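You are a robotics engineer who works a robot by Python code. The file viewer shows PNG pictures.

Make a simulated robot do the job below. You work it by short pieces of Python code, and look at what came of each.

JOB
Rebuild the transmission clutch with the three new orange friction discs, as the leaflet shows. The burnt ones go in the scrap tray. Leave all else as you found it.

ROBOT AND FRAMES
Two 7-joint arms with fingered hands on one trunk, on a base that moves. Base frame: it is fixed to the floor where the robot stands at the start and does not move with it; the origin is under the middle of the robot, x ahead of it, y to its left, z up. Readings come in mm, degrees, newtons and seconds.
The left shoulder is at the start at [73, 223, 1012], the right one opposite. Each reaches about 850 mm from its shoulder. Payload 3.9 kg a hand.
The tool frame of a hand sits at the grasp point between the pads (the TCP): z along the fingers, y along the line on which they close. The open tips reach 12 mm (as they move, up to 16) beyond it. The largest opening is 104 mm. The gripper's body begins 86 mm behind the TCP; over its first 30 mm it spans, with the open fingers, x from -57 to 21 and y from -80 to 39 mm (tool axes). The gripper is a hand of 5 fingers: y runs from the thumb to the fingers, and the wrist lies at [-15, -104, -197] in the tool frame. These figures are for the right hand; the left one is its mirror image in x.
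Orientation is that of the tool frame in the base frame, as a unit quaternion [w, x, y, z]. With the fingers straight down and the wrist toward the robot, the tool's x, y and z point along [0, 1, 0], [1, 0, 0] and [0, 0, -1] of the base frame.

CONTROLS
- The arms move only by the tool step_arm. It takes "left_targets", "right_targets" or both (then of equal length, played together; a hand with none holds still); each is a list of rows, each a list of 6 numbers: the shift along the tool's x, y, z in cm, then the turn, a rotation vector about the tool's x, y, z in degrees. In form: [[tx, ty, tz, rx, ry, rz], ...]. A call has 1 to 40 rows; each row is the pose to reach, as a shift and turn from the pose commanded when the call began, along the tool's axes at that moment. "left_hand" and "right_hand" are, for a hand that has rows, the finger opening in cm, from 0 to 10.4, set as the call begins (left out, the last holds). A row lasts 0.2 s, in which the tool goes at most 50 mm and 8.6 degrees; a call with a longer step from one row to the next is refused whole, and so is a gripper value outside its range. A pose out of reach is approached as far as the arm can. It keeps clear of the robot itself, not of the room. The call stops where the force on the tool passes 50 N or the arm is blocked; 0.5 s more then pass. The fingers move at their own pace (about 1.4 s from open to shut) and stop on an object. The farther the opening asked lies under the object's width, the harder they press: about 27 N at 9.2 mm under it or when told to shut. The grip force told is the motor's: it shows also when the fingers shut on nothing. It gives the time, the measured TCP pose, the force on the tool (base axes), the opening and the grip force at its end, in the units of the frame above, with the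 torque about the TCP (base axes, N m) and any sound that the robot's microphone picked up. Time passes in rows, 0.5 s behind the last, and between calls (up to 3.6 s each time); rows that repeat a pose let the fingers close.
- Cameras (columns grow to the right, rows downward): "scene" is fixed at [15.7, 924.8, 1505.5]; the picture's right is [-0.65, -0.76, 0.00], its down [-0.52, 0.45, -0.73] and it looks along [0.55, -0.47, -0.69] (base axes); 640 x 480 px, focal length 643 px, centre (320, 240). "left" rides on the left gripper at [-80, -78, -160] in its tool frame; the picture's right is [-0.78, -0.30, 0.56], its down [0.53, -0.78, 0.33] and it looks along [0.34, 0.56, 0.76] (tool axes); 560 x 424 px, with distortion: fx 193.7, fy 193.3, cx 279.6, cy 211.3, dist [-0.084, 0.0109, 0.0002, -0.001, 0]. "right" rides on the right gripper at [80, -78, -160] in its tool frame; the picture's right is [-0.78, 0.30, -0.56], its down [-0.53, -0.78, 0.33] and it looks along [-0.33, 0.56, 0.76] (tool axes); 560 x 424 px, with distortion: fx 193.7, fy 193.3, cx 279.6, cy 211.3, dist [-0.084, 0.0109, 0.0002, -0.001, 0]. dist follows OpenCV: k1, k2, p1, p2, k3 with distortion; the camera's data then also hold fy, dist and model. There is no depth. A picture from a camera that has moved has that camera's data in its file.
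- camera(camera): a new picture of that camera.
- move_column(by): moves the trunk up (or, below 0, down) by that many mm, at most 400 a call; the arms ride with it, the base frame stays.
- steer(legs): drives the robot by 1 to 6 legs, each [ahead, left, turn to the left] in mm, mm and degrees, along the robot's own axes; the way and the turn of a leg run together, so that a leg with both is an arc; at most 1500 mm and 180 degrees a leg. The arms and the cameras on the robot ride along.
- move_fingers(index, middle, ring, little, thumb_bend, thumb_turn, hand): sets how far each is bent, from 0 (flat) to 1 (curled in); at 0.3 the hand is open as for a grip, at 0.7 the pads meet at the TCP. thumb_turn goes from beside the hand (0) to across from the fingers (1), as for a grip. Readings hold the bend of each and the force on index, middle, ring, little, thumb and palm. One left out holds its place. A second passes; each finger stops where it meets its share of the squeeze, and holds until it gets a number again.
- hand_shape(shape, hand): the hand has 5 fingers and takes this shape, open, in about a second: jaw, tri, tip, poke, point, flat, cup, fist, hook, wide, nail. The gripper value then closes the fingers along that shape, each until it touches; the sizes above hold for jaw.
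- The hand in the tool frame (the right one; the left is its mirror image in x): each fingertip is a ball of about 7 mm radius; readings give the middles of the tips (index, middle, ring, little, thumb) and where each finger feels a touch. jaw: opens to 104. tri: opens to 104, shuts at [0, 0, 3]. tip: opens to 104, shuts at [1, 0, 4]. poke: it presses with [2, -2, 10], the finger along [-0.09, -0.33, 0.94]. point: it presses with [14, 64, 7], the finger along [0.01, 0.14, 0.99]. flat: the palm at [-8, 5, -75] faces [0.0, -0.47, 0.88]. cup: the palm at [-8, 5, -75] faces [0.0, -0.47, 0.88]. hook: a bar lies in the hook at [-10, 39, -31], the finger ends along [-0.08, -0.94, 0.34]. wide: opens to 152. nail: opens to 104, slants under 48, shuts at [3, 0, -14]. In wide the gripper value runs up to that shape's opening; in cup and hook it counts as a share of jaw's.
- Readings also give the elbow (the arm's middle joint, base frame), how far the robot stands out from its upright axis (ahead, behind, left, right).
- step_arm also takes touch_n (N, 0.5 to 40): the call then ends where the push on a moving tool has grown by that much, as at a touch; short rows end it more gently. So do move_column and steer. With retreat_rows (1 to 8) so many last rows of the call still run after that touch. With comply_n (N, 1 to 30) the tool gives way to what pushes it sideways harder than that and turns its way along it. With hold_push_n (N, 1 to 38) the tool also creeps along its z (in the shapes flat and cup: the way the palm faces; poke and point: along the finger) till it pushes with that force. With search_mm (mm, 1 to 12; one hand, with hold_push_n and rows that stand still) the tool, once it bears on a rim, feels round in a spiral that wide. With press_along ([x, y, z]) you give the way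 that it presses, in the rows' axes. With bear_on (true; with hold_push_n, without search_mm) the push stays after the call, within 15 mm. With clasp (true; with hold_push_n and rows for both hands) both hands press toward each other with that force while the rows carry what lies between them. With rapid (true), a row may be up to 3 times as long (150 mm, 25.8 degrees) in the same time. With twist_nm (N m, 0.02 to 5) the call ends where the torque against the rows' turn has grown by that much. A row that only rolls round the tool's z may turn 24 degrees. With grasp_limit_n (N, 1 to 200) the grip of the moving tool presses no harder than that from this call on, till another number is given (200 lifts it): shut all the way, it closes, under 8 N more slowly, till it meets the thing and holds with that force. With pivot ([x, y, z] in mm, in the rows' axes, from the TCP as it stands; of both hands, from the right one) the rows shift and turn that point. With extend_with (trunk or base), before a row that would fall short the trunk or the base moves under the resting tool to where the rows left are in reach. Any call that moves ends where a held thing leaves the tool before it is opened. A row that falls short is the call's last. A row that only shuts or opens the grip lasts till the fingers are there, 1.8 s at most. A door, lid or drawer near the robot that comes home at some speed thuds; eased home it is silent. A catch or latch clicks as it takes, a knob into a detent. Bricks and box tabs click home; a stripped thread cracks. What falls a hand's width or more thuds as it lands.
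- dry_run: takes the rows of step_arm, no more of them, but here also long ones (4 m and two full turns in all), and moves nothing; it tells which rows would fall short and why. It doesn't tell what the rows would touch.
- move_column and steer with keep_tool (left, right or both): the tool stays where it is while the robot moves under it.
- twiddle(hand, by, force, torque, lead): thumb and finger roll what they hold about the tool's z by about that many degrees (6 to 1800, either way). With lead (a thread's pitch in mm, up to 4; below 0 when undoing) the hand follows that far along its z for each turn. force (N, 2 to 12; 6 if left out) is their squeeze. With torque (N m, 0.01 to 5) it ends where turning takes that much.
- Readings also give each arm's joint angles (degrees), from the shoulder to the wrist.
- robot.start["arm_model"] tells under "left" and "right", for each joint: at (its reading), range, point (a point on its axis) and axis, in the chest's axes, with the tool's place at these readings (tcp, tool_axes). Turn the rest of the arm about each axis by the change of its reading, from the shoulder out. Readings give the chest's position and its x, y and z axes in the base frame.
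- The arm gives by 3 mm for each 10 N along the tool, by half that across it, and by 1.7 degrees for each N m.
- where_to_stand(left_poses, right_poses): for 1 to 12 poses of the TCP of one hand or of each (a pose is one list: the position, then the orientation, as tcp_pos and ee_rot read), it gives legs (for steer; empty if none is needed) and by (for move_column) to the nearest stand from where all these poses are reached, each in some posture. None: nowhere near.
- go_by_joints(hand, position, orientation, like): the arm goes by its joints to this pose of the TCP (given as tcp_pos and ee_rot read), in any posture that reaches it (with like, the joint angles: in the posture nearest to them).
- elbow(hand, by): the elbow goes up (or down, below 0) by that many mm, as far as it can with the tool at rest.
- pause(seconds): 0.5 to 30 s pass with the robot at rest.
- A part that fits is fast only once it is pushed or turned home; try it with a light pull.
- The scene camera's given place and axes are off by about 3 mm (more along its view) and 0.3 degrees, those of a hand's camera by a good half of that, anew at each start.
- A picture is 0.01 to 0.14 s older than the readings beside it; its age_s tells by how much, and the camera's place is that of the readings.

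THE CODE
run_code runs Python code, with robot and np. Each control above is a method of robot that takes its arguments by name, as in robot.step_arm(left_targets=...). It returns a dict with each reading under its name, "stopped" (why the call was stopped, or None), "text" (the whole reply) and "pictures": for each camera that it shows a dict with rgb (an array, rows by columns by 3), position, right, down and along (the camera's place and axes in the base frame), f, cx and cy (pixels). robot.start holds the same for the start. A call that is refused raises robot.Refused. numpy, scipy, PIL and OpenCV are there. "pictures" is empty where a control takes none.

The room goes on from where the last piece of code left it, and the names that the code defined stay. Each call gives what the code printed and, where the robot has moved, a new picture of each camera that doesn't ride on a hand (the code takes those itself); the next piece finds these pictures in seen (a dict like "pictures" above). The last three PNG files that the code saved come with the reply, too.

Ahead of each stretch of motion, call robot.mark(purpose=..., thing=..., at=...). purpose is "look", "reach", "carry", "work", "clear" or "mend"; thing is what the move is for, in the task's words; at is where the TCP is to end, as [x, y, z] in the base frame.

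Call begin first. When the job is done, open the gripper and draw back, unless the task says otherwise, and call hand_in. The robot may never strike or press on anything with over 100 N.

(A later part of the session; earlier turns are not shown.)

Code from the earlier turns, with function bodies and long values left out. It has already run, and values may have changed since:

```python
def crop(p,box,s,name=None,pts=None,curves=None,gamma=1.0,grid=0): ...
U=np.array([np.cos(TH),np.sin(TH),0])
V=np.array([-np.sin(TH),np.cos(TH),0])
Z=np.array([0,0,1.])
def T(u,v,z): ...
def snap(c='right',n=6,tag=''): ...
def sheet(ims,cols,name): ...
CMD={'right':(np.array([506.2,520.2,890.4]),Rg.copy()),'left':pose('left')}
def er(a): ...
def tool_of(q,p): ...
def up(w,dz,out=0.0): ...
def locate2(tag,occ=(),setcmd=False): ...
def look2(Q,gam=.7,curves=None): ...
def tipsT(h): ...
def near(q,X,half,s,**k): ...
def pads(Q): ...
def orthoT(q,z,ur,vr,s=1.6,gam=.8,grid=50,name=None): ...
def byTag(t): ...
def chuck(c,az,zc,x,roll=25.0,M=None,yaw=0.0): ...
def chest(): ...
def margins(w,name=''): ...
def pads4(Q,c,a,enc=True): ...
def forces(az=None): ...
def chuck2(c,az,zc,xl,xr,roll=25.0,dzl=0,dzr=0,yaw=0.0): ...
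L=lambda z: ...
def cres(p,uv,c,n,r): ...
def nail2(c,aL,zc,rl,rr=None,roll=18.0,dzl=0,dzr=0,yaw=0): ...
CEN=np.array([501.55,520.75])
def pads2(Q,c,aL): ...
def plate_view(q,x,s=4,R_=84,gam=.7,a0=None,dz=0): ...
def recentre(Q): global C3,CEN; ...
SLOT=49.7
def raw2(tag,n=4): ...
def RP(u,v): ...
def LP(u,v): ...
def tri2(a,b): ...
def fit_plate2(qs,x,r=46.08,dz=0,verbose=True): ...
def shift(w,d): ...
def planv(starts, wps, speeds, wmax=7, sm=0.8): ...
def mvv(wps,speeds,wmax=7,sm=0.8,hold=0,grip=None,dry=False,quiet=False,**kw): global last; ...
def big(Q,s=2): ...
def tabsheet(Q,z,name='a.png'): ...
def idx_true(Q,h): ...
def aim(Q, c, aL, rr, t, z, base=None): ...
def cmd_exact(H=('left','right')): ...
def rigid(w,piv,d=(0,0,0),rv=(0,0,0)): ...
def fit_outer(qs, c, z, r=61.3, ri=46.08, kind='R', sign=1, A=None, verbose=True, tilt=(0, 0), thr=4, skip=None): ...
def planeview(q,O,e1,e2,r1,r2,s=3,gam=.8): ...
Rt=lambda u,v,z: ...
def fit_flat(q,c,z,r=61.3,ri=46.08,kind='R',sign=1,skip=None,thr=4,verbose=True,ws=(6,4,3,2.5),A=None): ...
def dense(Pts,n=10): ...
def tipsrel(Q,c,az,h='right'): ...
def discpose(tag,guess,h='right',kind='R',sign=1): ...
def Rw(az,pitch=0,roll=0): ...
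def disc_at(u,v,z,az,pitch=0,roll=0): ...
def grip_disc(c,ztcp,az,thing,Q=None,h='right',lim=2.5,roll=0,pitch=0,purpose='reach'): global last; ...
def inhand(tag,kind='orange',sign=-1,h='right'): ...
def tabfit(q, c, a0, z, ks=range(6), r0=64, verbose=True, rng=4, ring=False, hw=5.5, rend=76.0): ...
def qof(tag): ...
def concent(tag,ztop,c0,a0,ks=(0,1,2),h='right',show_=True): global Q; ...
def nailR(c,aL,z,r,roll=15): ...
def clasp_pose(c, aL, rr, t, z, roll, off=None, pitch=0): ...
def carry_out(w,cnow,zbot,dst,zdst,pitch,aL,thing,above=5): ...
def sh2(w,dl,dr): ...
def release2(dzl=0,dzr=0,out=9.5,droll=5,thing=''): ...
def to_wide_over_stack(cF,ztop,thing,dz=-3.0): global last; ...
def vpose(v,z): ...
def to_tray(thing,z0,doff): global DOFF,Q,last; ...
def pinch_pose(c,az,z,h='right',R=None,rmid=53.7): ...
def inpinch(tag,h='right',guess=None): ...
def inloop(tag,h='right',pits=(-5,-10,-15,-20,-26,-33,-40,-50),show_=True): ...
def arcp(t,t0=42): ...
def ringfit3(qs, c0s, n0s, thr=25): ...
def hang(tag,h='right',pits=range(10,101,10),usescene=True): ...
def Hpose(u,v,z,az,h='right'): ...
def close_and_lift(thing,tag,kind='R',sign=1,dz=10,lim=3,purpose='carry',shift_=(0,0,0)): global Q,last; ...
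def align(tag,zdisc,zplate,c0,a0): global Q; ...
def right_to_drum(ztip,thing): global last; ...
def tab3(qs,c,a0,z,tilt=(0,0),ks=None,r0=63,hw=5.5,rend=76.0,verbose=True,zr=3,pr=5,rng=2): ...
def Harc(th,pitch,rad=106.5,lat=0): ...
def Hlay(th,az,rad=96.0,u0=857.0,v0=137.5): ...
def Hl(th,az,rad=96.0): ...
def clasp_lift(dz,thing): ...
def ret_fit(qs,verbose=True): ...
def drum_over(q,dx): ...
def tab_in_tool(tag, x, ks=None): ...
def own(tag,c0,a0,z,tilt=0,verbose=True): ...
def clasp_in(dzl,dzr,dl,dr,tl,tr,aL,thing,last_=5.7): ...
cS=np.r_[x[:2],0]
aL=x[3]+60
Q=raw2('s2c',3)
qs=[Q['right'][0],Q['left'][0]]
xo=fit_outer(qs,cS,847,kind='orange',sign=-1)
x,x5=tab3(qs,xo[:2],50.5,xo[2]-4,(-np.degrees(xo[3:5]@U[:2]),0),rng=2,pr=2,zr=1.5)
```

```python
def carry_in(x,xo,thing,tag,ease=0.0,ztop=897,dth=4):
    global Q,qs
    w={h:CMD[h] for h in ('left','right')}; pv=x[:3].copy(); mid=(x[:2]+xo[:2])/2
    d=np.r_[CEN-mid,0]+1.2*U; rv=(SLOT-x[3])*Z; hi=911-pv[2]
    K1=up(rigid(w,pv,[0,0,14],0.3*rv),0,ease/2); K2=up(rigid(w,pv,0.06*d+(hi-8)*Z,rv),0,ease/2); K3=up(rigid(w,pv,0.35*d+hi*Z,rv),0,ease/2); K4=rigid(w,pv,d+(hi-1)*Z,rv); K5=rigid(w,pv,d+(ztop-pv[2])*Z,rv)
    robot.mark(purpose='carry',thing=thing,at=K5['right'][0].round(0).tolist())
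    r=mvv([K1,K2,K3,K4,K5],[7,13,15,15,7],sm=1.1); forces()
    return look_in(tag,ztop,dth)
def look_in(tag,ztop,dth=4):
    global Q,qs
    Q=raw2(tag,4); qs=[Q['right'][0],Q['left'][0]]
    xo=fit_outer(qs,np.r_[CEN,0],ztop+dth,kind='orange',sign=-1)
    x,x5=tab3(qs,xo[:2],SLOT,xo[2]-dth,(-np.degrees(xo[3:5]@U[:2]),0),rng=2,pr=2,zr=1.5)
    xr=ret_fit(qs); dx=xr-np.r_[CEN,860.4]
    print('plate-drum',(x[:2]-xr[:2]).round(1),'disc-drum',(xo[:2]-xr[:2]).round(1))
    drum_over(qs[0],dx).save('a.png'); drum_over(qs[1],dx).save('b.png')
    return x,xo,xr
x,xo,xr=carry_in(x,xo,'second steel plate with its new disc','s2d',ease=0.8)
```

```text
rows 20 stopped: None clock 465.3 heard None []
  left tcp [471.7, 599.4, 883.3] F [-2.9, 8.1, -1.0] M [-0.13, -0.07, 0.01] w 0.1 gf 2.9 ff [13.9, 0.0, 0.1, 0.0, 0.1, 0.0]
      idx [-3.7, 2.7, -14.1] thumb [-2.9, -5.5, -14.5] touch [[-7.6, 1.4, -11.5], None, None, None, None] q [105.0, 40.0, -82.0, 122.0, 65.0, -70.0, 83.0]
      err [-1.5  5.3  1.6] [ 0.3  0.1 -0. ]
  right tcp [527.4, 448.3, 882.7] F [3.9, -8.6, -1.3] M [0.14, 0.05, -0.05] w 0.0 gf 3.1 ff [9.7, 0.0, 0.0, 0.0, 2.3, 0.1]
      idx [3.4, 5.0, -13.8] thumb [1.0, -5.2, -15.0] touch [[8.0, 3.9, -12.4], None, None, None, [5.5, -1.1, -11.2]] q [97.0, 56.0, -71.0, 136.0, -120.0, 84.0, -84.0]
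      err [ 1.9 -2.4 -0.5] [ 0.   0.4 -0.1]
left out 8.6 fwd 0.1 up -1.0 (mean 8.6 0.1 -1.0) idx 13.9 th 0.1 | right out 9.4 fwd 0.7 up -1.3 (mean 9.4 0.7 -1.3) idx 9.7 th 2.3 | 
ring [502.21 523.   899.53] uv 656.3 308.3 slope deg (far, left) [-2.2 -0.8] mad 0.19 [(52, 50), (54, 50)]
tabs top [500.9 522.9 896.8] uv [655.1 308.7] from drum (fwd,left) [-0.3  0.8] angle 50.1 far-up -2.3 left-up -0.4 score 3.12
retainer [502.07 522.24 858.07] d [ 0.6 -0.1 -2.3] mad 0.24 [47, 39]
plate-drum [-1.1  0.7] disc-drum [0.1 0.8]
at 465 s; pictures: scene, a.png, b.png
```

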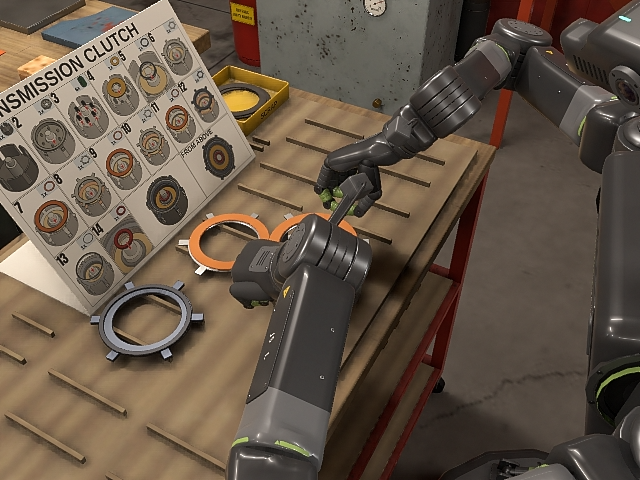

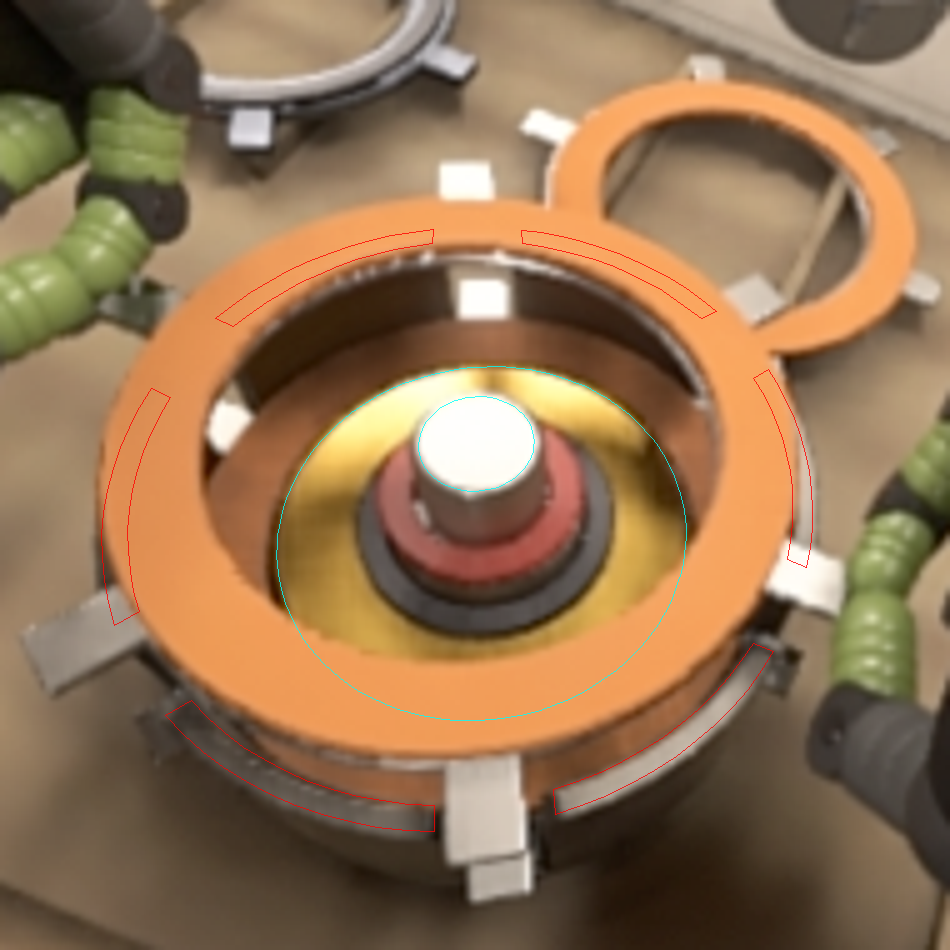

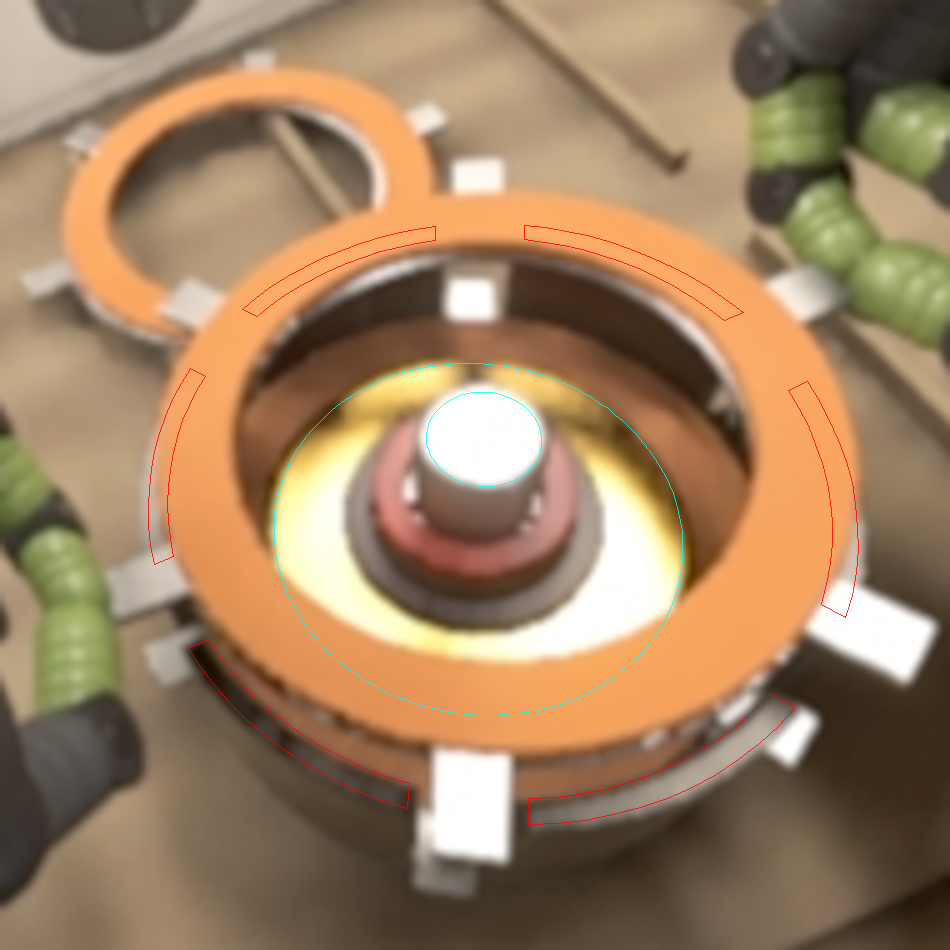

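```python
def lower_in(dxy,dz,thing,ease=0.0,tn=4):
    w={h:CMD[h] for h in ('left','right')}
    K1=up(shift(w,np.r_[dxy,-7]),0,ease/2); K2=shift(K1,-(dz-7-6)*Z); K3=shift(K2,-6*Z)
    robot.mark(purpose='carry',thing=thing,at=K3['right'][0].round(0).tolist())
    r=mvv([K1,K2,K3],[4,5,3],sm=0.5,touch_n=tn); forces()
    if r['stopped']: CMD.update(cmd_exact())
    return r
r=lower_in([-0.3,-0.9],37.6,'second steel plate with its new disc',ease=1.4)
pads2(None,CEN,109.7)
Q=locate2('s2e'); qs=[Q['right'][0],Q['left'][0]]
xo=fit_outer(qs,np.r_[CEN,0],863,kind='orange',sign=-1)
look2(Q)
```

```text
rows 10 stopped: None clock 467.6 heard None []
  left tcp [471.4, 599.2, 845.3] F [-2.5, 7.0, -0.6] M [-0.06, -0.05, -0.01] w 0.1 gf 2.7 ff [16.0, 0.1, 0.0, 0.0, 0.0, 0.0]
      idx [-3.7, 2.7, -14.1] thumb [-2.9, -5.5, -14.5] touch [[-8.1, 1.6, -10.7], None, None, None, None] q [100.0, 40.0, -84.0, 123.0, 58.0, -67.0, 84.0]
      err [-1.2  5.3  1.2] [ 0.3 -0.  -0.1]
  right tcp [526.6, 447.3, 845.4] F [3.6, -7.4, -0.5] M [0.09, 0.03, -0.02] w 0.0 gf 3.0 ff [8.4, 0.0, 0.0, 0.0, 0.0, 0.1]
      idx [3.4, 5.0, -13.8] thumb [1.0, -5.2, -15.0] touch [[7.2, 3.9, -11.8], None, None, None, None] q [92.0, 56.0, -74.0, 137.0, -127.0, 81.0, -83.0]
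      err [ 1.1 -1.8 -0.2] [ 0.   0.4 -0.1]
left out 7.4 fwd 0.1 up -0.6 (mean 7.4 0.1 -0.6) idx 16.0 th 0.0 | right out 8.2 fwd 0.8 up -0.5 (mean 8.2 0.8 -0.5) idx 8.4 th 0.0 | 
left idx,thumb (r,t,z) cam [[83.8, 0.3, 859.8], [84.7, -7.9, 859.9]]  enc [[83.8, 0.3, 859.8], [84.7, -7.9, 859.9]]
right idx,thumb (r,t,z) cam [[80.6, 3.5, 859.5], [83.3, -6.7, 859.9]]  enc [[80.6, 3.5, 859.5], [83.3, -6.7, 859.9]]
right true [526.3 448.8 846.3] minus cmd [ 0.8 -0.4  0.6] shift [-0.5  2.  -0.3]
left true [472.4 598.2 845.3] minus cmd [-0.2  4.3  1.2] shift [ 0.   0.  -0.8]
ring [502.17 522.77 862.89] uv 656.2 308.1 slope deg (far, left) [-1.  -0.4] mad 0.24 [(56, 50), (56, 50)]
at 469 s; pictures: scene, a.png, b.png
```

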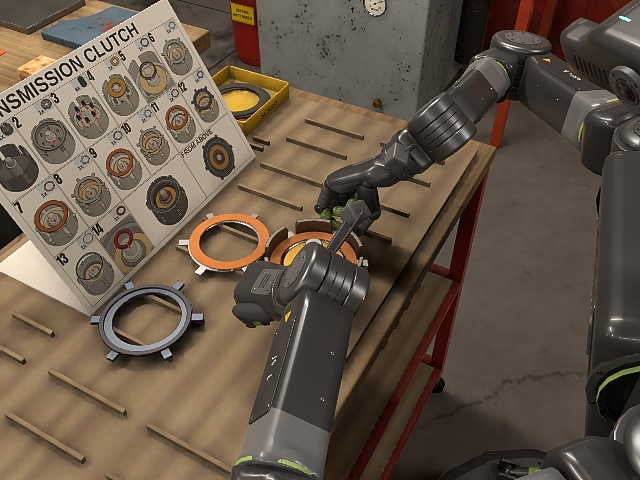

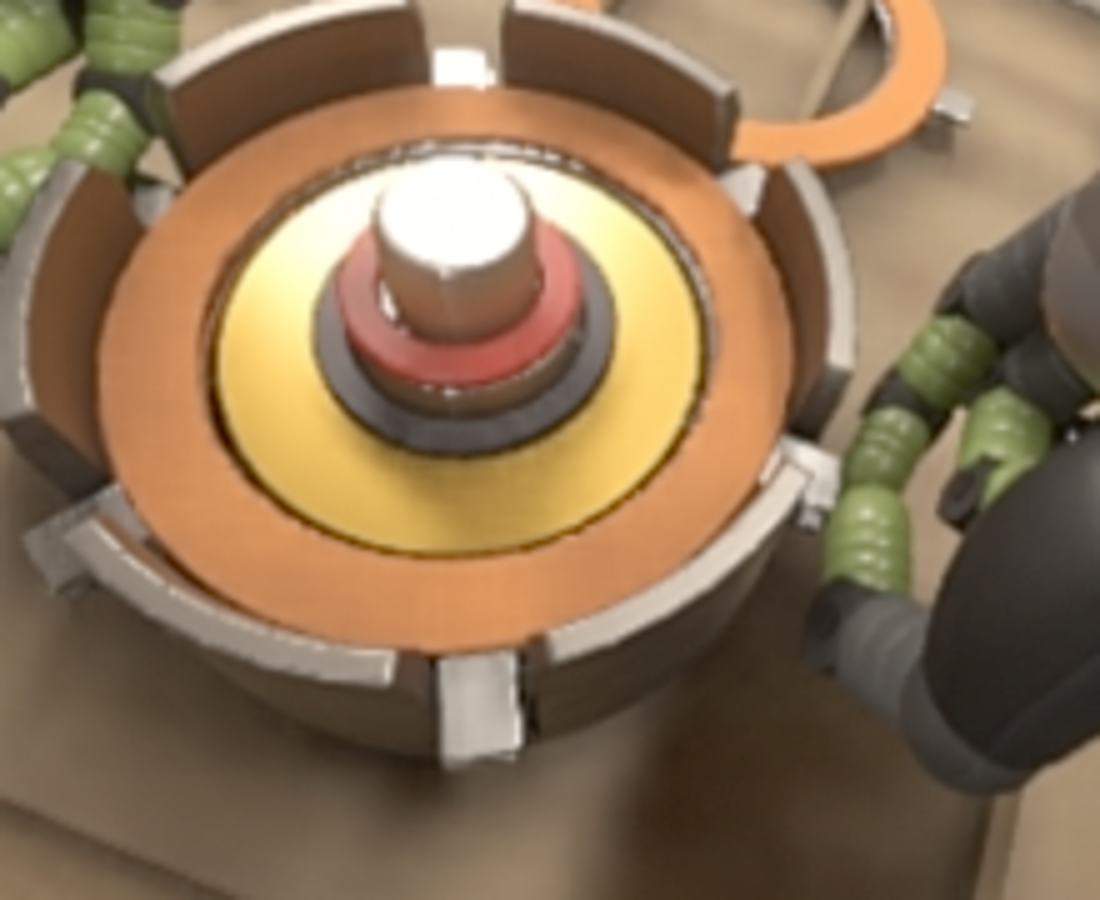

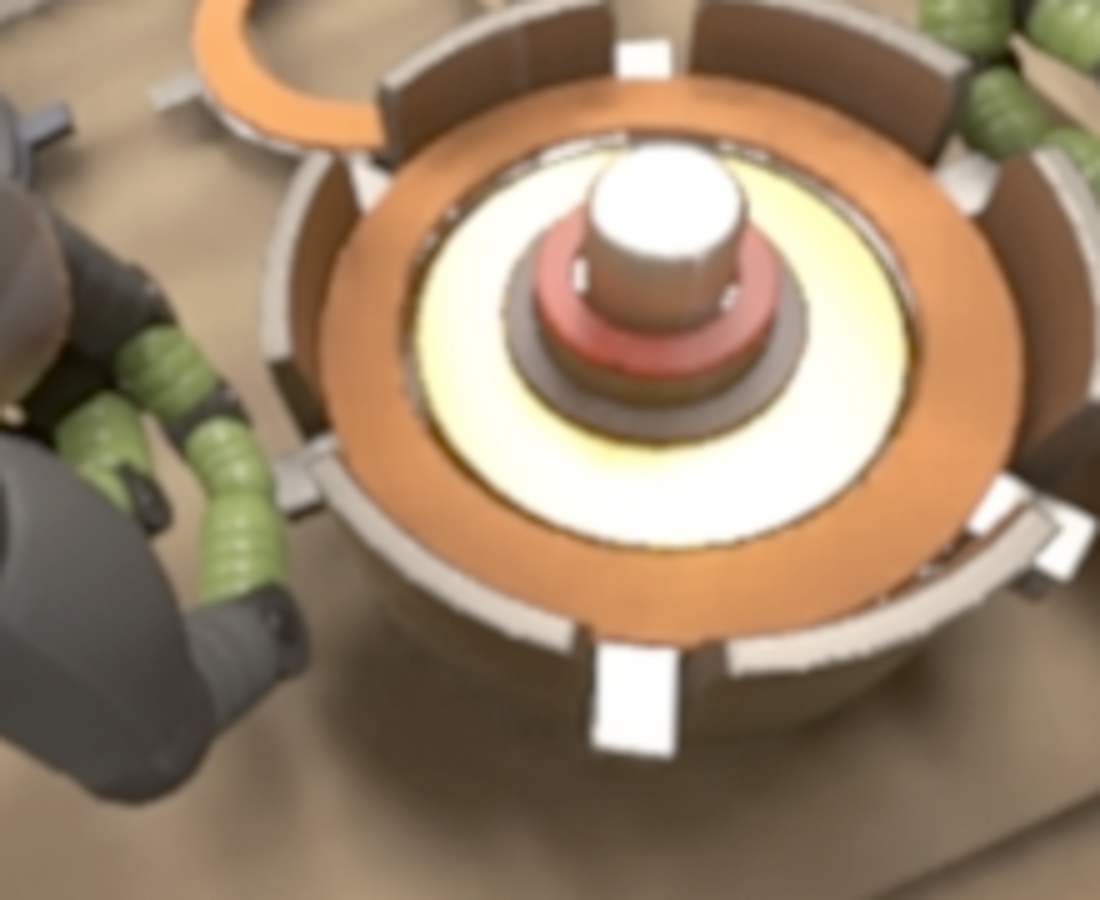

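```python
r=release2(-1.2,-1.0,out=10.5,droll=5,thing='second steel plate with its new disc')
Q=locate2('s2f'); qs=[Q['right'][0],Q['left'][0]]
xo=fit_outer(qs,np.r_[CEN,0],863,kind='orange',sign=-1); x,x5=tab3(qs,CEN,SLOT,858.8,(0,0),rng=2,pr=1,zr=1)
p=snap('scene',6,'sc_s2f'); q=qof('sc_s2f')
xt=tabfit(q,T(809.6,302,0),51,824.1,ks=(0,1,2,5),r0=65); xd=fit_flat(q,xt,828.1,kind='orange',sign=-1)
print('disc-plate',((xd-xt[:2])@np.c_[U[:2],V[:2]]).round(1))
sheet([plate_view(q,np.r_[xt[:2],824.1,0,0],s=3.5,a0=xt[2]),plate_view(q,np.r_[T(820,479,826.6),0,0],s=3.5,a0=51)],2,'a.png')
orthoT(q,828,(720,900),(210,570),s=3.4,grid=20,name='b.png')
```

```text
rows 5 stopped: None clock 470.9 heard None []
  left tcp [467.2, 606.1, 844.4] F [0.0, -0.2, 0.6] M [0.02, 0.0, 0.05] w 0.1 gf 3.2 ff [0.0, 0.0, 0.0, 0.1, 0.0, 0.1]
      idx [-3.7, 2.7, -14.1] thumb [-2.9, -5.5, -14.5] touch None q [102.0, 40.0, -85.0, 123.0, 58.0, -71.0, 82.0]
      err [-1.4  1.2  1.6] [ 0.1 -0.4 -0.1]
  right tcp [529.4, 440.1, 845.4] F [-0.1, 0.6, 0.1] M [0.03, -0.02, -0.02] w 0.0 gf 3.2 ff [0.0, 0.1, 0.0, 0.0, 0.0, 0.0]
      idx [3.4, 5.0, -13.8] thumb [1.0, -5.2, -15.0] touch None q [93.0, 55.0, -75.0, 137.0, -126.0, 86.0, -85.0]
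      err [-0.1  2.   0.8] [0.5 0.3 0. ]
left out -0.2 fwd -0.1 up 0.6 (mean -0.2 -0.1 0.6) idx 0.0 th 0.0 | right out -0.6 fwd 0.1 up 0.1 (mean -0.6 0.1 0.1) idx 0.0 th 0.0 | 
right true [529.  439.9 845.3] minus cmd [-0.5  1.8  0.7] shift [-0.3  2.2  0.2]
left true [468.3 607.1 844.2] minus cmd [-0.3  2.2  1.4] shift [-0.8 -0.4 -1.2]
ring [501.89 522.38 861.86] uv 655.8 307.8 slope deg (far, left) [-0.  0.] mad 0.2 [(56, 50), (56, 47)]
tabs top [500.5 522.5 859.9] uv [654.5 308.4] from drum (fwd,left) [-0.8  0.5] angle 50.1 far-up -0.0 left-up 0.0 score 3.24
sc_s2f tabs centre [648.27 570.16] uv 809.5 300.0 angle 49.21 score 2.74
sc_s2f flat ring [647.54 567.8 ] uv 808.0 298.0 mad 0.17 57 50
disc-plate [-1.5 -1.9]
at 475 s; pictures: scene, a.png, b.png
```

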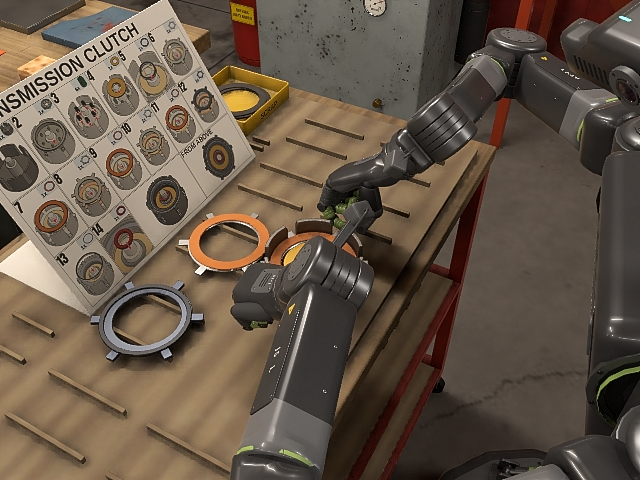

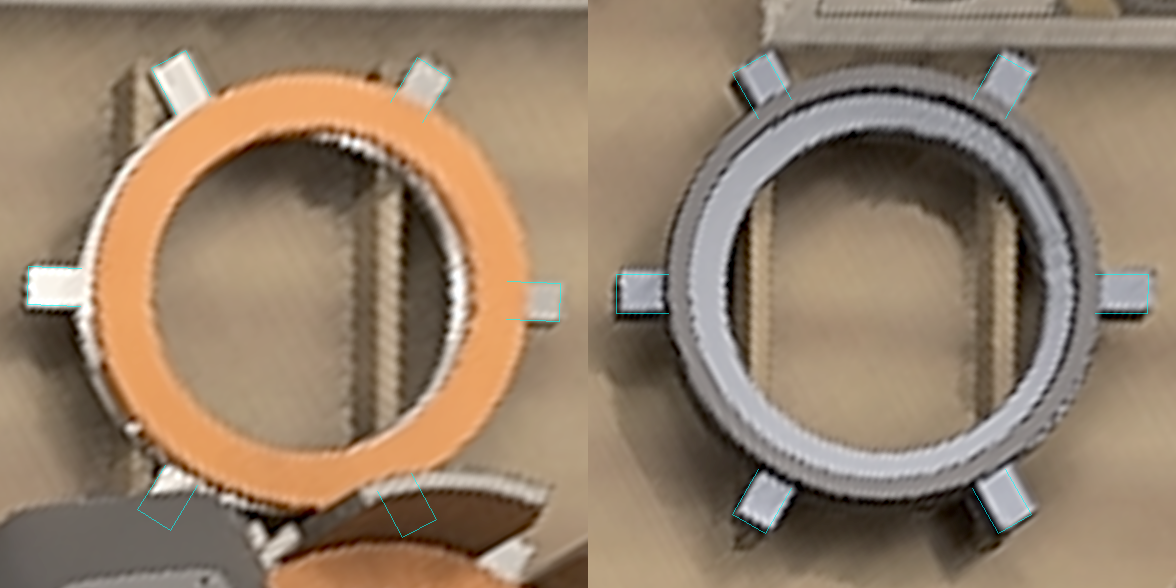

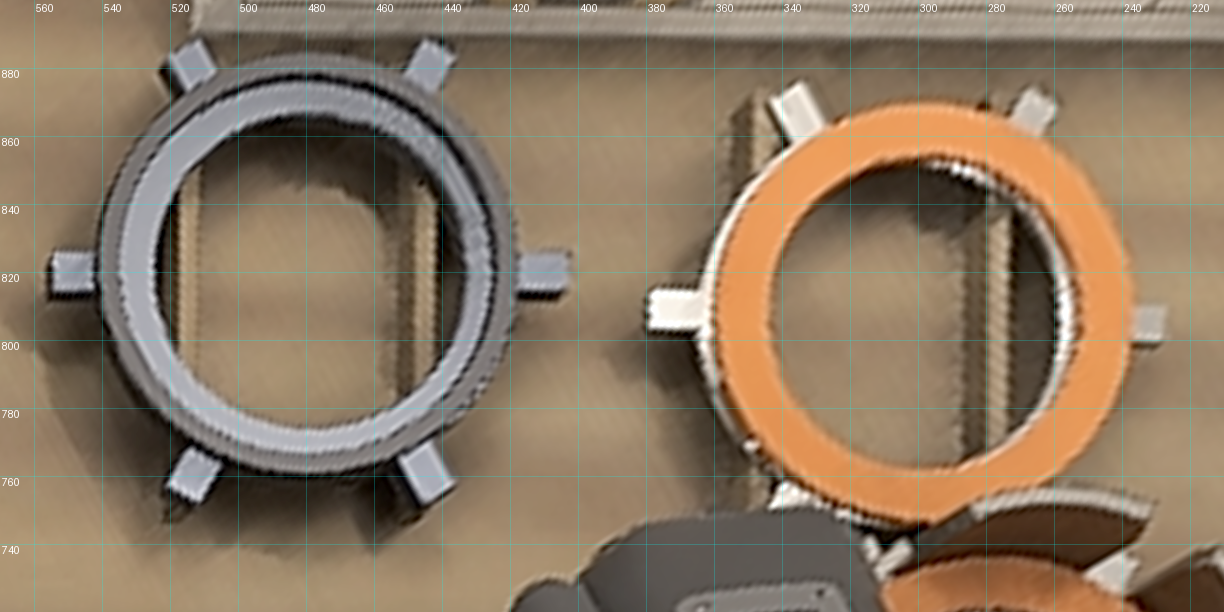

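```python
cS=T(809.5,300.0,0); aL=109.3
OFFS={'left':np.array([-0.8,1.7,2.6]),'right':np.array([0.4,-0.8,0.5])}
rl={'left':9,'right':20}
A1=clasp_pose(T(690,306,0),109.7,95,3,858,{'left':14,'right':17},OFFS); A2=clasp_pose(cS-14*U,aL,92,3,841,rl,OFFS); A3=clasp_pose(cS,aL,86.5,3,828.5,rl,OFFS)
margins(A3)
robot.mark(purpose='reach',thing='third steel plate with its new disc',at=A3['right'][0].round(0).tolist())
r=mvv([A1,A2,A3],[16,28,7],wmax=3.5,sm=0.9)
Q=raw2('s3a',4); qs=[Q['right'][0],Q['left'][0]]
x,x5=tab3(qs,cS,49.3,824.5,(0,0),rng=3,pr=1.5,zr=2)
for q in qs: tabfit(q,x[:2],x[3],824.1); fit_flat(q,x[:2],828.1,kind='orange',sign=-1)
pads2(Q,x[:2],x[3]+60); own('s3a',x[:2],x[3],824.1)
sheet([plate_view(q,x5,s=3.5,a0=x[3]) for q in qs],2,'c.png')
crop(qs[0],(60,120,200,230),7,'a.png',gamma=.7)
```

```text
l q[100, 21, -88, 83, 61, -62, 60] err 0.0 margin 44(j2) | r q[90, 49, -76, 105, -126, 65, -103] err 0.0 margin 38(j5)
rows 11 stopped: None clock 477.9 heard None []
  left tcp [619.4, 653.1, 815.1] F [0.9, -0.2, -0.3] M [0.0, 0.01, 0.0] w 0.1 gf 3.2 ff [0.0, 0.0, 0.0, 0.0, 0.1, 0.1]
      idx [-3.7, 2.7, -14.1] thumb [-2.9, -5.5, -14.5] touch None q [101.0, 21.0, -89.0, 84.0, 62.0, -62.0, 61.0]
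      err [-0.4  1.4  3.5] [ 0.3 -0.1 -0.3]
  right tcp [674.6, 490.3, 812.8] F [0.2, 0.1, -0.2] M [0.01, 0.0, 0.04] w 0.0 gf 2.8 ff [0.0, 0.1, 0.0, 0.0, 0.0, 0.1]
      idx [3.4, 5.0, -13.8] thumb [1.0, -5.2, -15.0] touch None q [89.0, 50.0, -76.0, 105.0, -126.0, 65.0, -104.0]
      err [-1.5  0.  -0.8] [-0.   0.1 -0. ]
tabs top [646.5 570.5 825.9] uv [808. 301.] from drum (fwd,left) [152.8  -3.5] angle 49.3 far-up 0.2 left-up 0.2 score 3.34
Rs3a tabs centre [646.87 571.32] uv 808.6 301.6 angle 49.26 score 3.05
Rs3a flat ring [646.67 568.23] uv 807.4 298.7 mad 0.35 57 50
Ls3a tabs centre [647.16 570.36] uv 808.6 300.6 angle 49.36 score 3.36
Ls3a flat ring [646.83 567.81] uv 807.3 298.3 mad 0.15 56 50
left idx,thumb (r,t,z) cam [[84.0, 4.6, 827.9], [84.9, -3.6, 828.1]]  enc [[85.4, 4.4, 829.6], [86.2, -3.8, 829.9]]
right idx,thumb (r,t,z) cam [[86.7, 5.5, 829.0], [89.3, -4.7, 829.3]]  enc [[86.5, 5.0, 826.9], [89.2, -5.2, 827.2]]
s3a left tab in tool [-11.4  -1.4  -9.1] TCP rel (r,t,z) [  9.8   1.5 -10.8] tips [[8.4, 4.1, 3.8], [9.3, -4.1, 4.0]] enc z 815.1 cam z 813.3
s3a right tab in tool [12.3  0.  -5.3] TCP rel (r,t,z) [ 9.8  0.  -9.2] tips [[11.3, 5.0, 4.9], [14.0, -5.2, 5.2]] enc z 812.8 cam z 814.9
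at 479 s; pictures: scene, c.png, a.png
```

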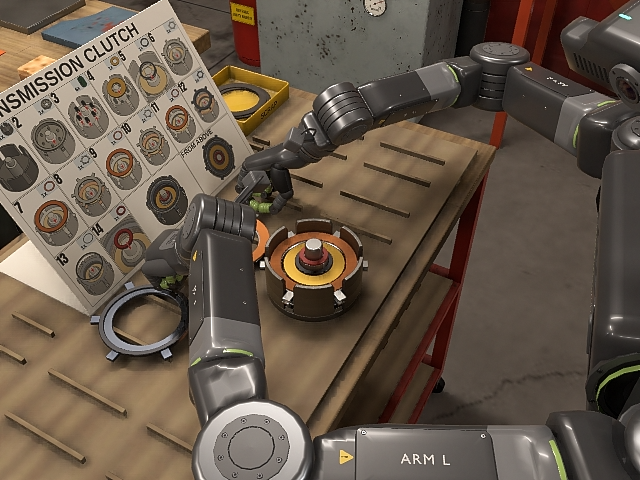

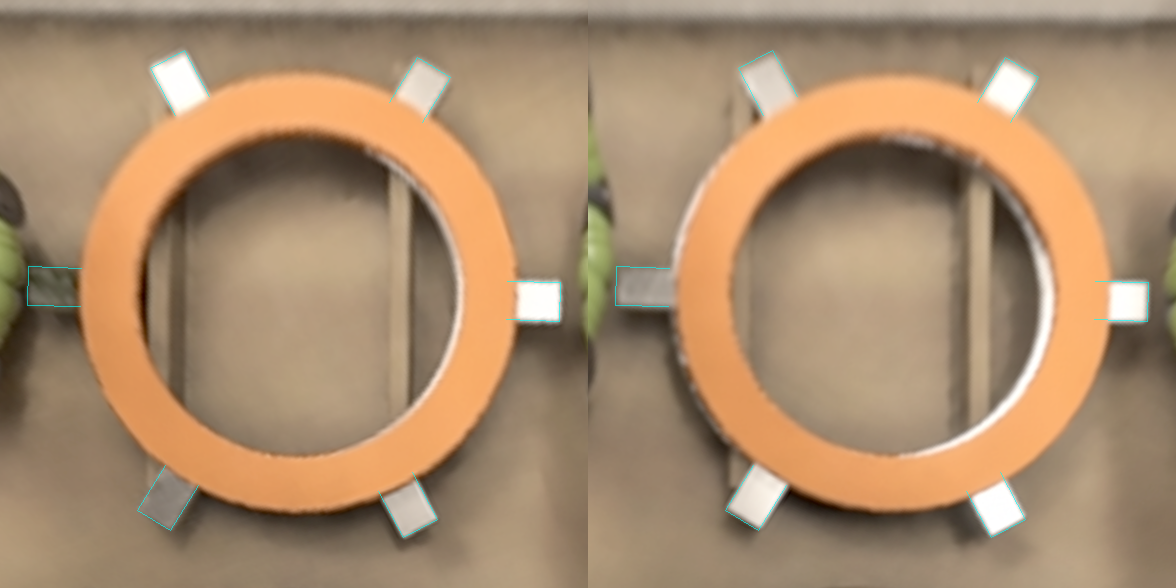

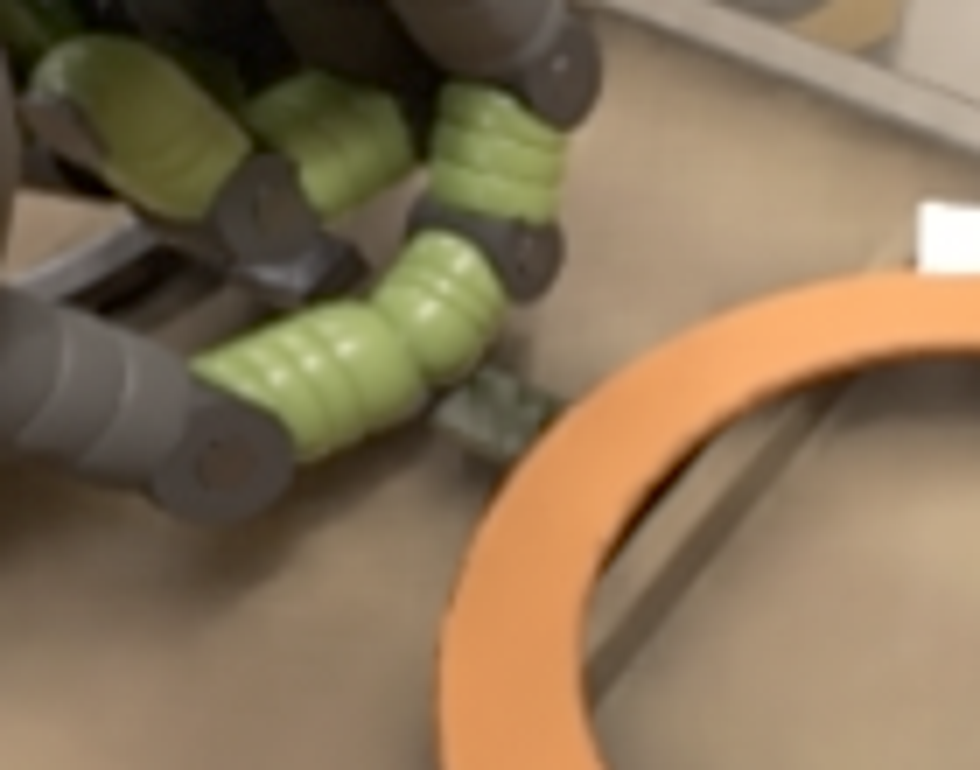

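```python
cS=np.r_[x[:2],0]+0.5*U; aL=x[3]+60
r=clasp_in(-4.3,-4.6,6.0,9.3,-2.3,-2.0,aL,'third steel plate with its new disc',last_=5.0); pads2(None,cS,aL)
Q=raw2('s3b',3); own('s3b',cS,49.3,824.1)
look2(Q)
```

```text
rows 7 stopped: None clock 480.8 heard None []
  left tcp [618.6, 648.7, 809.0] F [-1.2, 5.7, 0.0] M [-0.09, -0.02, 0.02] w 0.1 gf 2.3 ff [8.3, 0.1, 0.0, 0.0, 0.1, 0.0]
      idx [-3.7, 2.7, -14.1] thumb [-2.9, -5.5, -14.5] touch [[-7.2, 1.9, -12.8], None, None, None, None] q [100.0, 21.0, -89.0, 84.0, 61.0, -62.0, 62.0]
      err [-1.   3.5  1.7] [ 0.2 -0.2 -0. ]
  right tcp [672.3, 496.4, 809.1] F [1.7, -5.6, -0.8] M [0.11, 0.04, 0.0] w 0.0 gf 2.3 ff [7.2, 0.1, 0.0, 0.0, 0.0, 0.0]
      idx [3.4, 5.0, -13.8] thumb [1.0, -5.2, -15.0] touch [[6.9, 4.2, -12.3], None, None, None, None] q [89.0, 49.0, -76.0, 105.0, -127.0, 65.0, -102.0]
      err [ 1.2 -2.   0.1] [-0.1  0.  -0.3]
left out 5.8 fwd 0.8 up 0.0 (mean 5.8 0.8 0.0) idx 8.3 th 0.1 | right out 5.8 fwd -0.2 up -0.8 (mean 5.8 -0.2 -0.8) idx 7.2 th 0.0 | 
left idx,thumb (r,t,z) cam [[81.5, 1.7, 823.5], [82.3, -6.5, 823.8]]  enc [[81.5, 1.7, 823.5], [82.3, -6.5, 823.8]]
right idx,thumb (r,t,z) cam [[80.0, 4.3, 823.2], [82.6, -5.9, 823.5]]  enc [[80.0, 4.3, 823.2], [82.6, -5.9, 823.5]]
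s3b left tab in tool [ -9.5  -0.  -14.9] TCP rel (r,t,z) [  7.1   0.1 -16.2] tips [[5.6, 2.8, -1.7], [6.5, -5.4, -1.5]] enc z 809.0 cam z 807.9
s3b right tab in tool [  7.4   2.4 -10.6] TCP rel (r,t,z) [  3.2  -2.4 -12.5] tips [[4.8, 2.6, 1.6], [7.4, -7.7, 1.9]] enc z 809.1 cam z 811.6
at 481 s; pictures: scene, a.png, b.png
```

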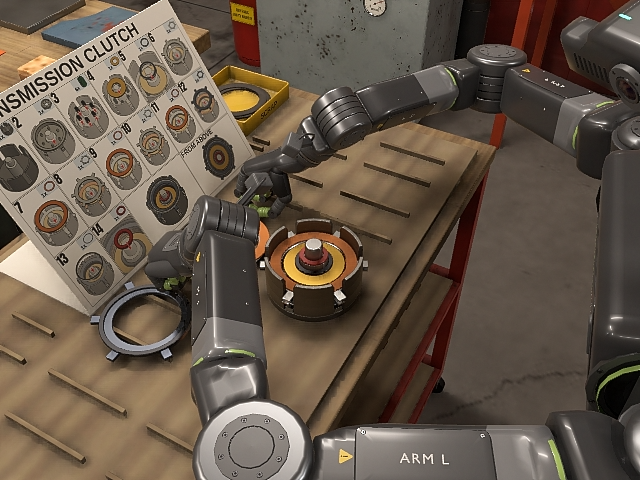

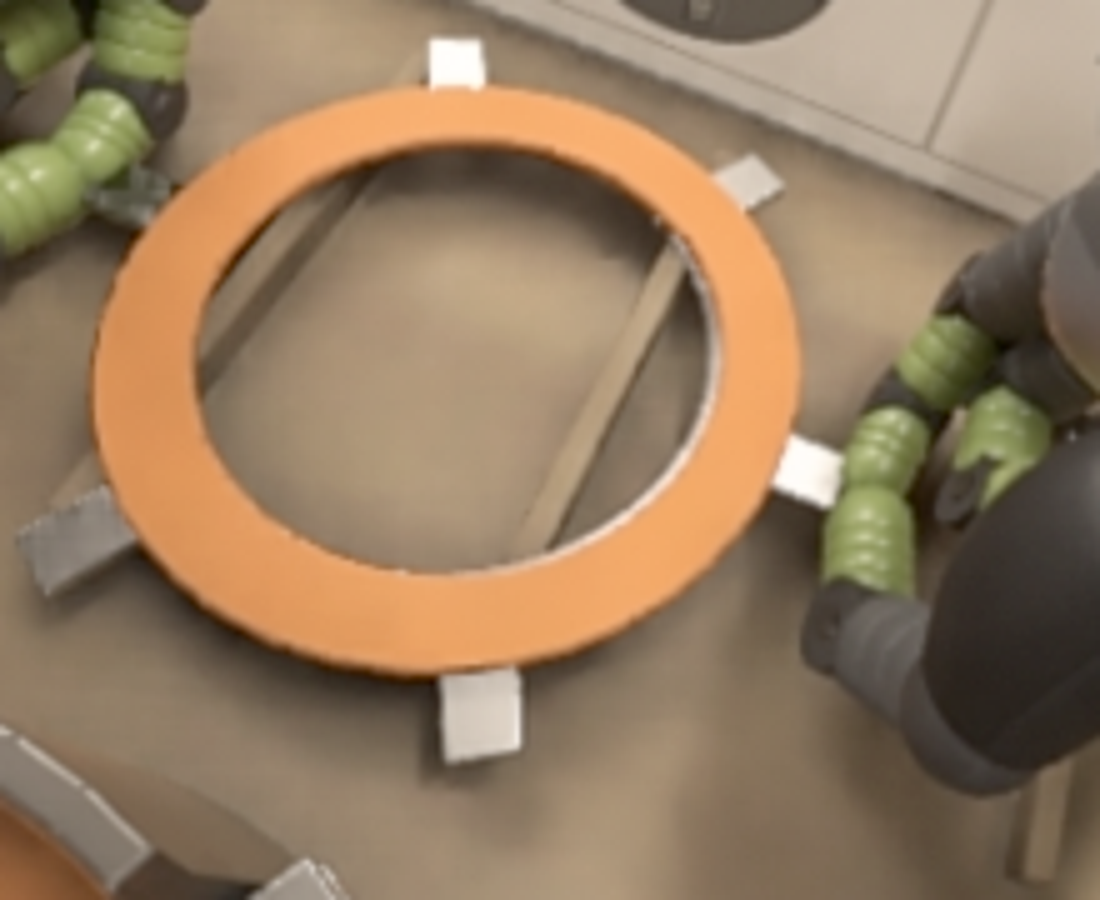

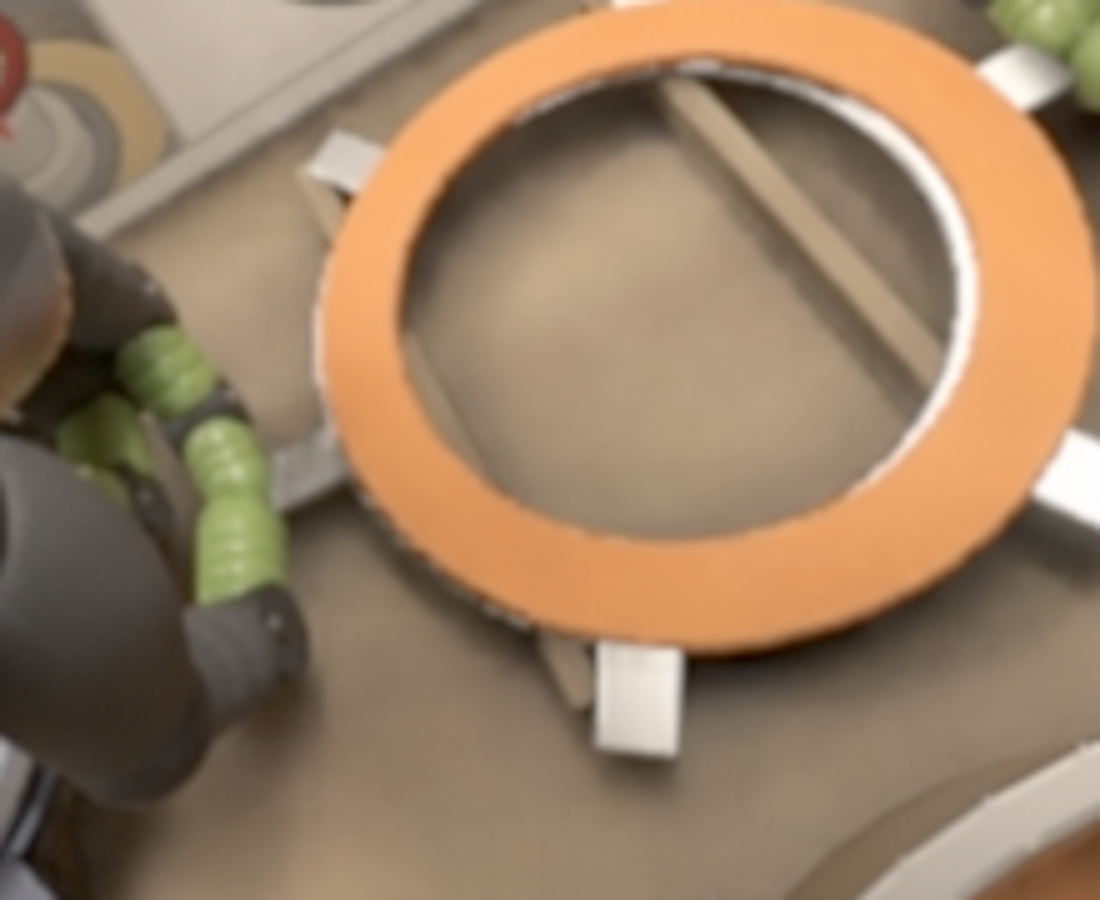

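```python
w={h:CMD[h] for h in ('left','right')}; f=er(aL-90)
W3=shift(w,4*Z); W4=shift(w,15*Z)
b=W4['left'][0]+W4['left'][1]@[-6,2,-13.3]; W4['left']=rigid({'left':W4['left']},b,0.3*er(aL),-8*f)['left']
print('left roll',np.degrees(np.arcsin(W4['left'][1][:,2]@-er(aL))))
robot.mark(purpose='carry',thing='third steel plate with its new disc',at=W4['right'][0].round(0).tolist())
r=mvv([W3,W4],[2,3.5],wmax=2.2,sm=0.4); forces()
Q=raw2('s3c',3); qs=[Q['right'][0],Q['left'][0]]
xo=fit_outer(qs,cS-2*V,842,kind='orange',sign=-1)
x,x5=tab3(qs,xo[:2]+[0.3,2.8],49.3,xo[2]-4,(-np.degrees(xo[3:5]@U[:2]),0),rng=2,pr=2,zr=1.5); print({h:v.round(1) for h,v in tab_in_tool('s3c',x).items()})
sheet([plate_view(q,x5,s=3.5,a0=x[3]) for q in qs],2,'c.png')
```

```text
left roll 16.999999607830524
rows 7 stopped: None clock 482.7 heard None []
  left tcp [619.0, 648.3, 823.5] F [-1.3, 5.4, -1.1] M [-0.08, -0.05, 0.02] w 0.1 gf 3.0 ff [8.3, 0.0, 0.0, 0.1, 0.0, 0.1]
      idx [-3.7, 2.7, -14.1] thumb [-2.9, -5.5, -14.5] touch [[-8.0, 1.6, -12.2], None, None, None, None] q [99.0, 24.0, -86.0, 84.0, 65.0, -57.0, 61.0]
      err [-1.2  4.7  1.6] [ 0.6 -0.1 -0.2]
  right tcp [673.0, 495.8, 822.3] F [0.9, -5.6, -0.8] M [0.05, 0.02, -0.03] w 0.0 gf 3.2 ff [7.1, 0.1, 0.0, 0.0, 0.1, 0.0]
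      idx [3.4, 5.0, -13.8] thumb [1.0, -5.2, -15.0] touch [[7.4, 3.1, -11.3], None, None, None, None] q [90.0, 49.0, -76.0, 105.0, -125.0, 66.0, -103.0]
      err [ 1.9 -2.6 -1.7] [-0.1  0.  -0.2]
left out 5.5 fwd 0.6 up -1.1 (mean 5.5 0.6 -1.1) idx 8.3 th 0.0 | right out 5.6 fwd -1.0 up -0.8 (mean 5.6 -1.0 -0.8) idx 7.1 th 0.1 | 
ring [647.22 568.81 842.37] uv 808.1 299.1 slope deg (far, left) [9.7 0.3] mad 0.36 [(57, 50), (57, 50)]
tabs top [647.1 571.6 838.9] uv [809.  301.8] from drum (fwd,left) [153.8  -2.6] angle 50.0 far-up 11.6 left-up 0.5 score 2.79
{'left': array([ -9.1,  -1.2, -13.6]), 'right': array([  7. ,   2.2, -11.7])}
at 483 s; pictures: scene, c.png
```

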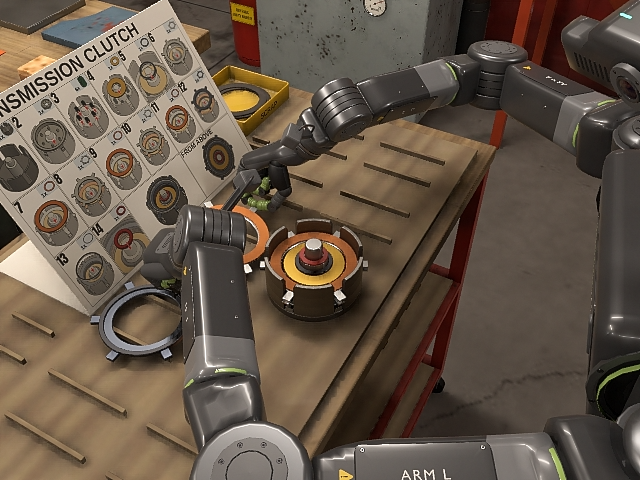

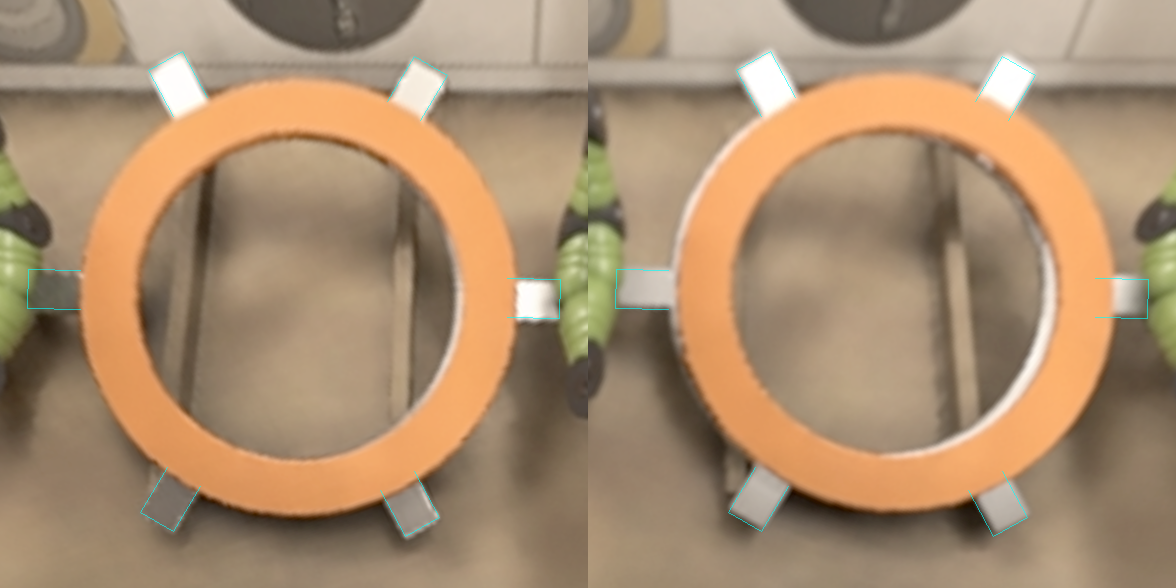

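```python
def toe(w,al,ar):
    o={}
    for h,a,p_ in (('left',al,[-7.5,1.8,-12.5]),('right',-ar,[7.3,3.5,-12])):
        o[h]=rigid({h:w[h]},w[h][0]+w[h][1]@p_,rv=a*Z)[h]
    return o
W5=shift(W3,-3.4*Z); W6=toe(W5,4,6)
robot.mark(purpose='mend',thing='third steel plate with its new disc',at=W6['right'][0].round(0).tolist())
r=mvv([W3,W5,W6],[3.5,2,2],wmax=2.4,sm=0.4); forces()
Q=raw2('s3d',3); qs=[Q['right'][0],Q['left'][0]]
xo=fit_outer(qs,cS-2*V,829,kind='orange',sign=-1)
x,x5=tab3(qs,xo[:2]+[0.3,2.8],49.3,xo[2]-4,(-np.degrees(xo[3:5]@U[:2]),0),rng=2,pr=2,zr=1.5); print({h:v.round(1) for h,v in tab_in_tool('s3d',x).items()})
look2(Q)
```

```text
rows 9 stopped: None clock 484.9 heard None []
  left tcp [618.7, 648.7, 809.6] F [-1.7, 5.9, 0.3] M [-0.07, -0.03, -0.04] w 0.1 gf 3.2 ff [8.2, 0.1, 0.0, 0.0, 0.1, 0.0]
      idx [-3.7, 2.7, -14.1] thumb [-2.9, -5.5, -14.5] touch [[-6.4, 1.5, -12.9], None, None, None, None] q [101.0, 20.0, -89.0, 84.0, 59.0, -64.0, 67.0]
      err [-0.6  3.7  1.7] [ 0.1 -0.  -0.1]
  right tcp [672.8, 497.1, 810.9] F [1.8, -7.3, 2.1] M [0.07, 0.01, 0.01] w 0.0 gf 3.3 ff [6.7, 0.0, 0.0, 0.1, 5.5, 0.0]
      idx [3.4, 5.0, -13.8] thumb [0.8, -4.5, -15.5] touch [[6.5, 3.2, -10.4], None, None, None, [4.6, -3.0, -11.5]] q [89.0, 48.0, -76.0, 106.0, -130.0, 69.0, -95.0]
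      err [ 2.1 -1.6  1.3] [ 0.2  0.1 -0.2]
left out 6.1 fwd 0.4 up 0.3 (mean 6.1 0.4 0.3) idx 8.2 th 0.1 | right out 7.5 fwd -0.7 up 2.1 (mean 7.5 -0.7 2.1) idx 6.7 th 5.5 | 
ring [647.33 567.14 827.87] uv 807.6 297.5 slope deg (far, left) [0.8 0.3] mad 0.15 [(57, 50), (57, 50)]
tabs top [647.3 569.8 825. ] uv [808.5 300. ] from drum (fwd,left) [153.3  -4.4] angle 50.0 far-up 0.6 left-up -0.2 score 3.29
{'left': array([ -9.7,   0.1, -13.3]), 'right': array([  7.3,   1.7, -12. ])}
at 485 s; pictures: scene, a.png, b.png
```

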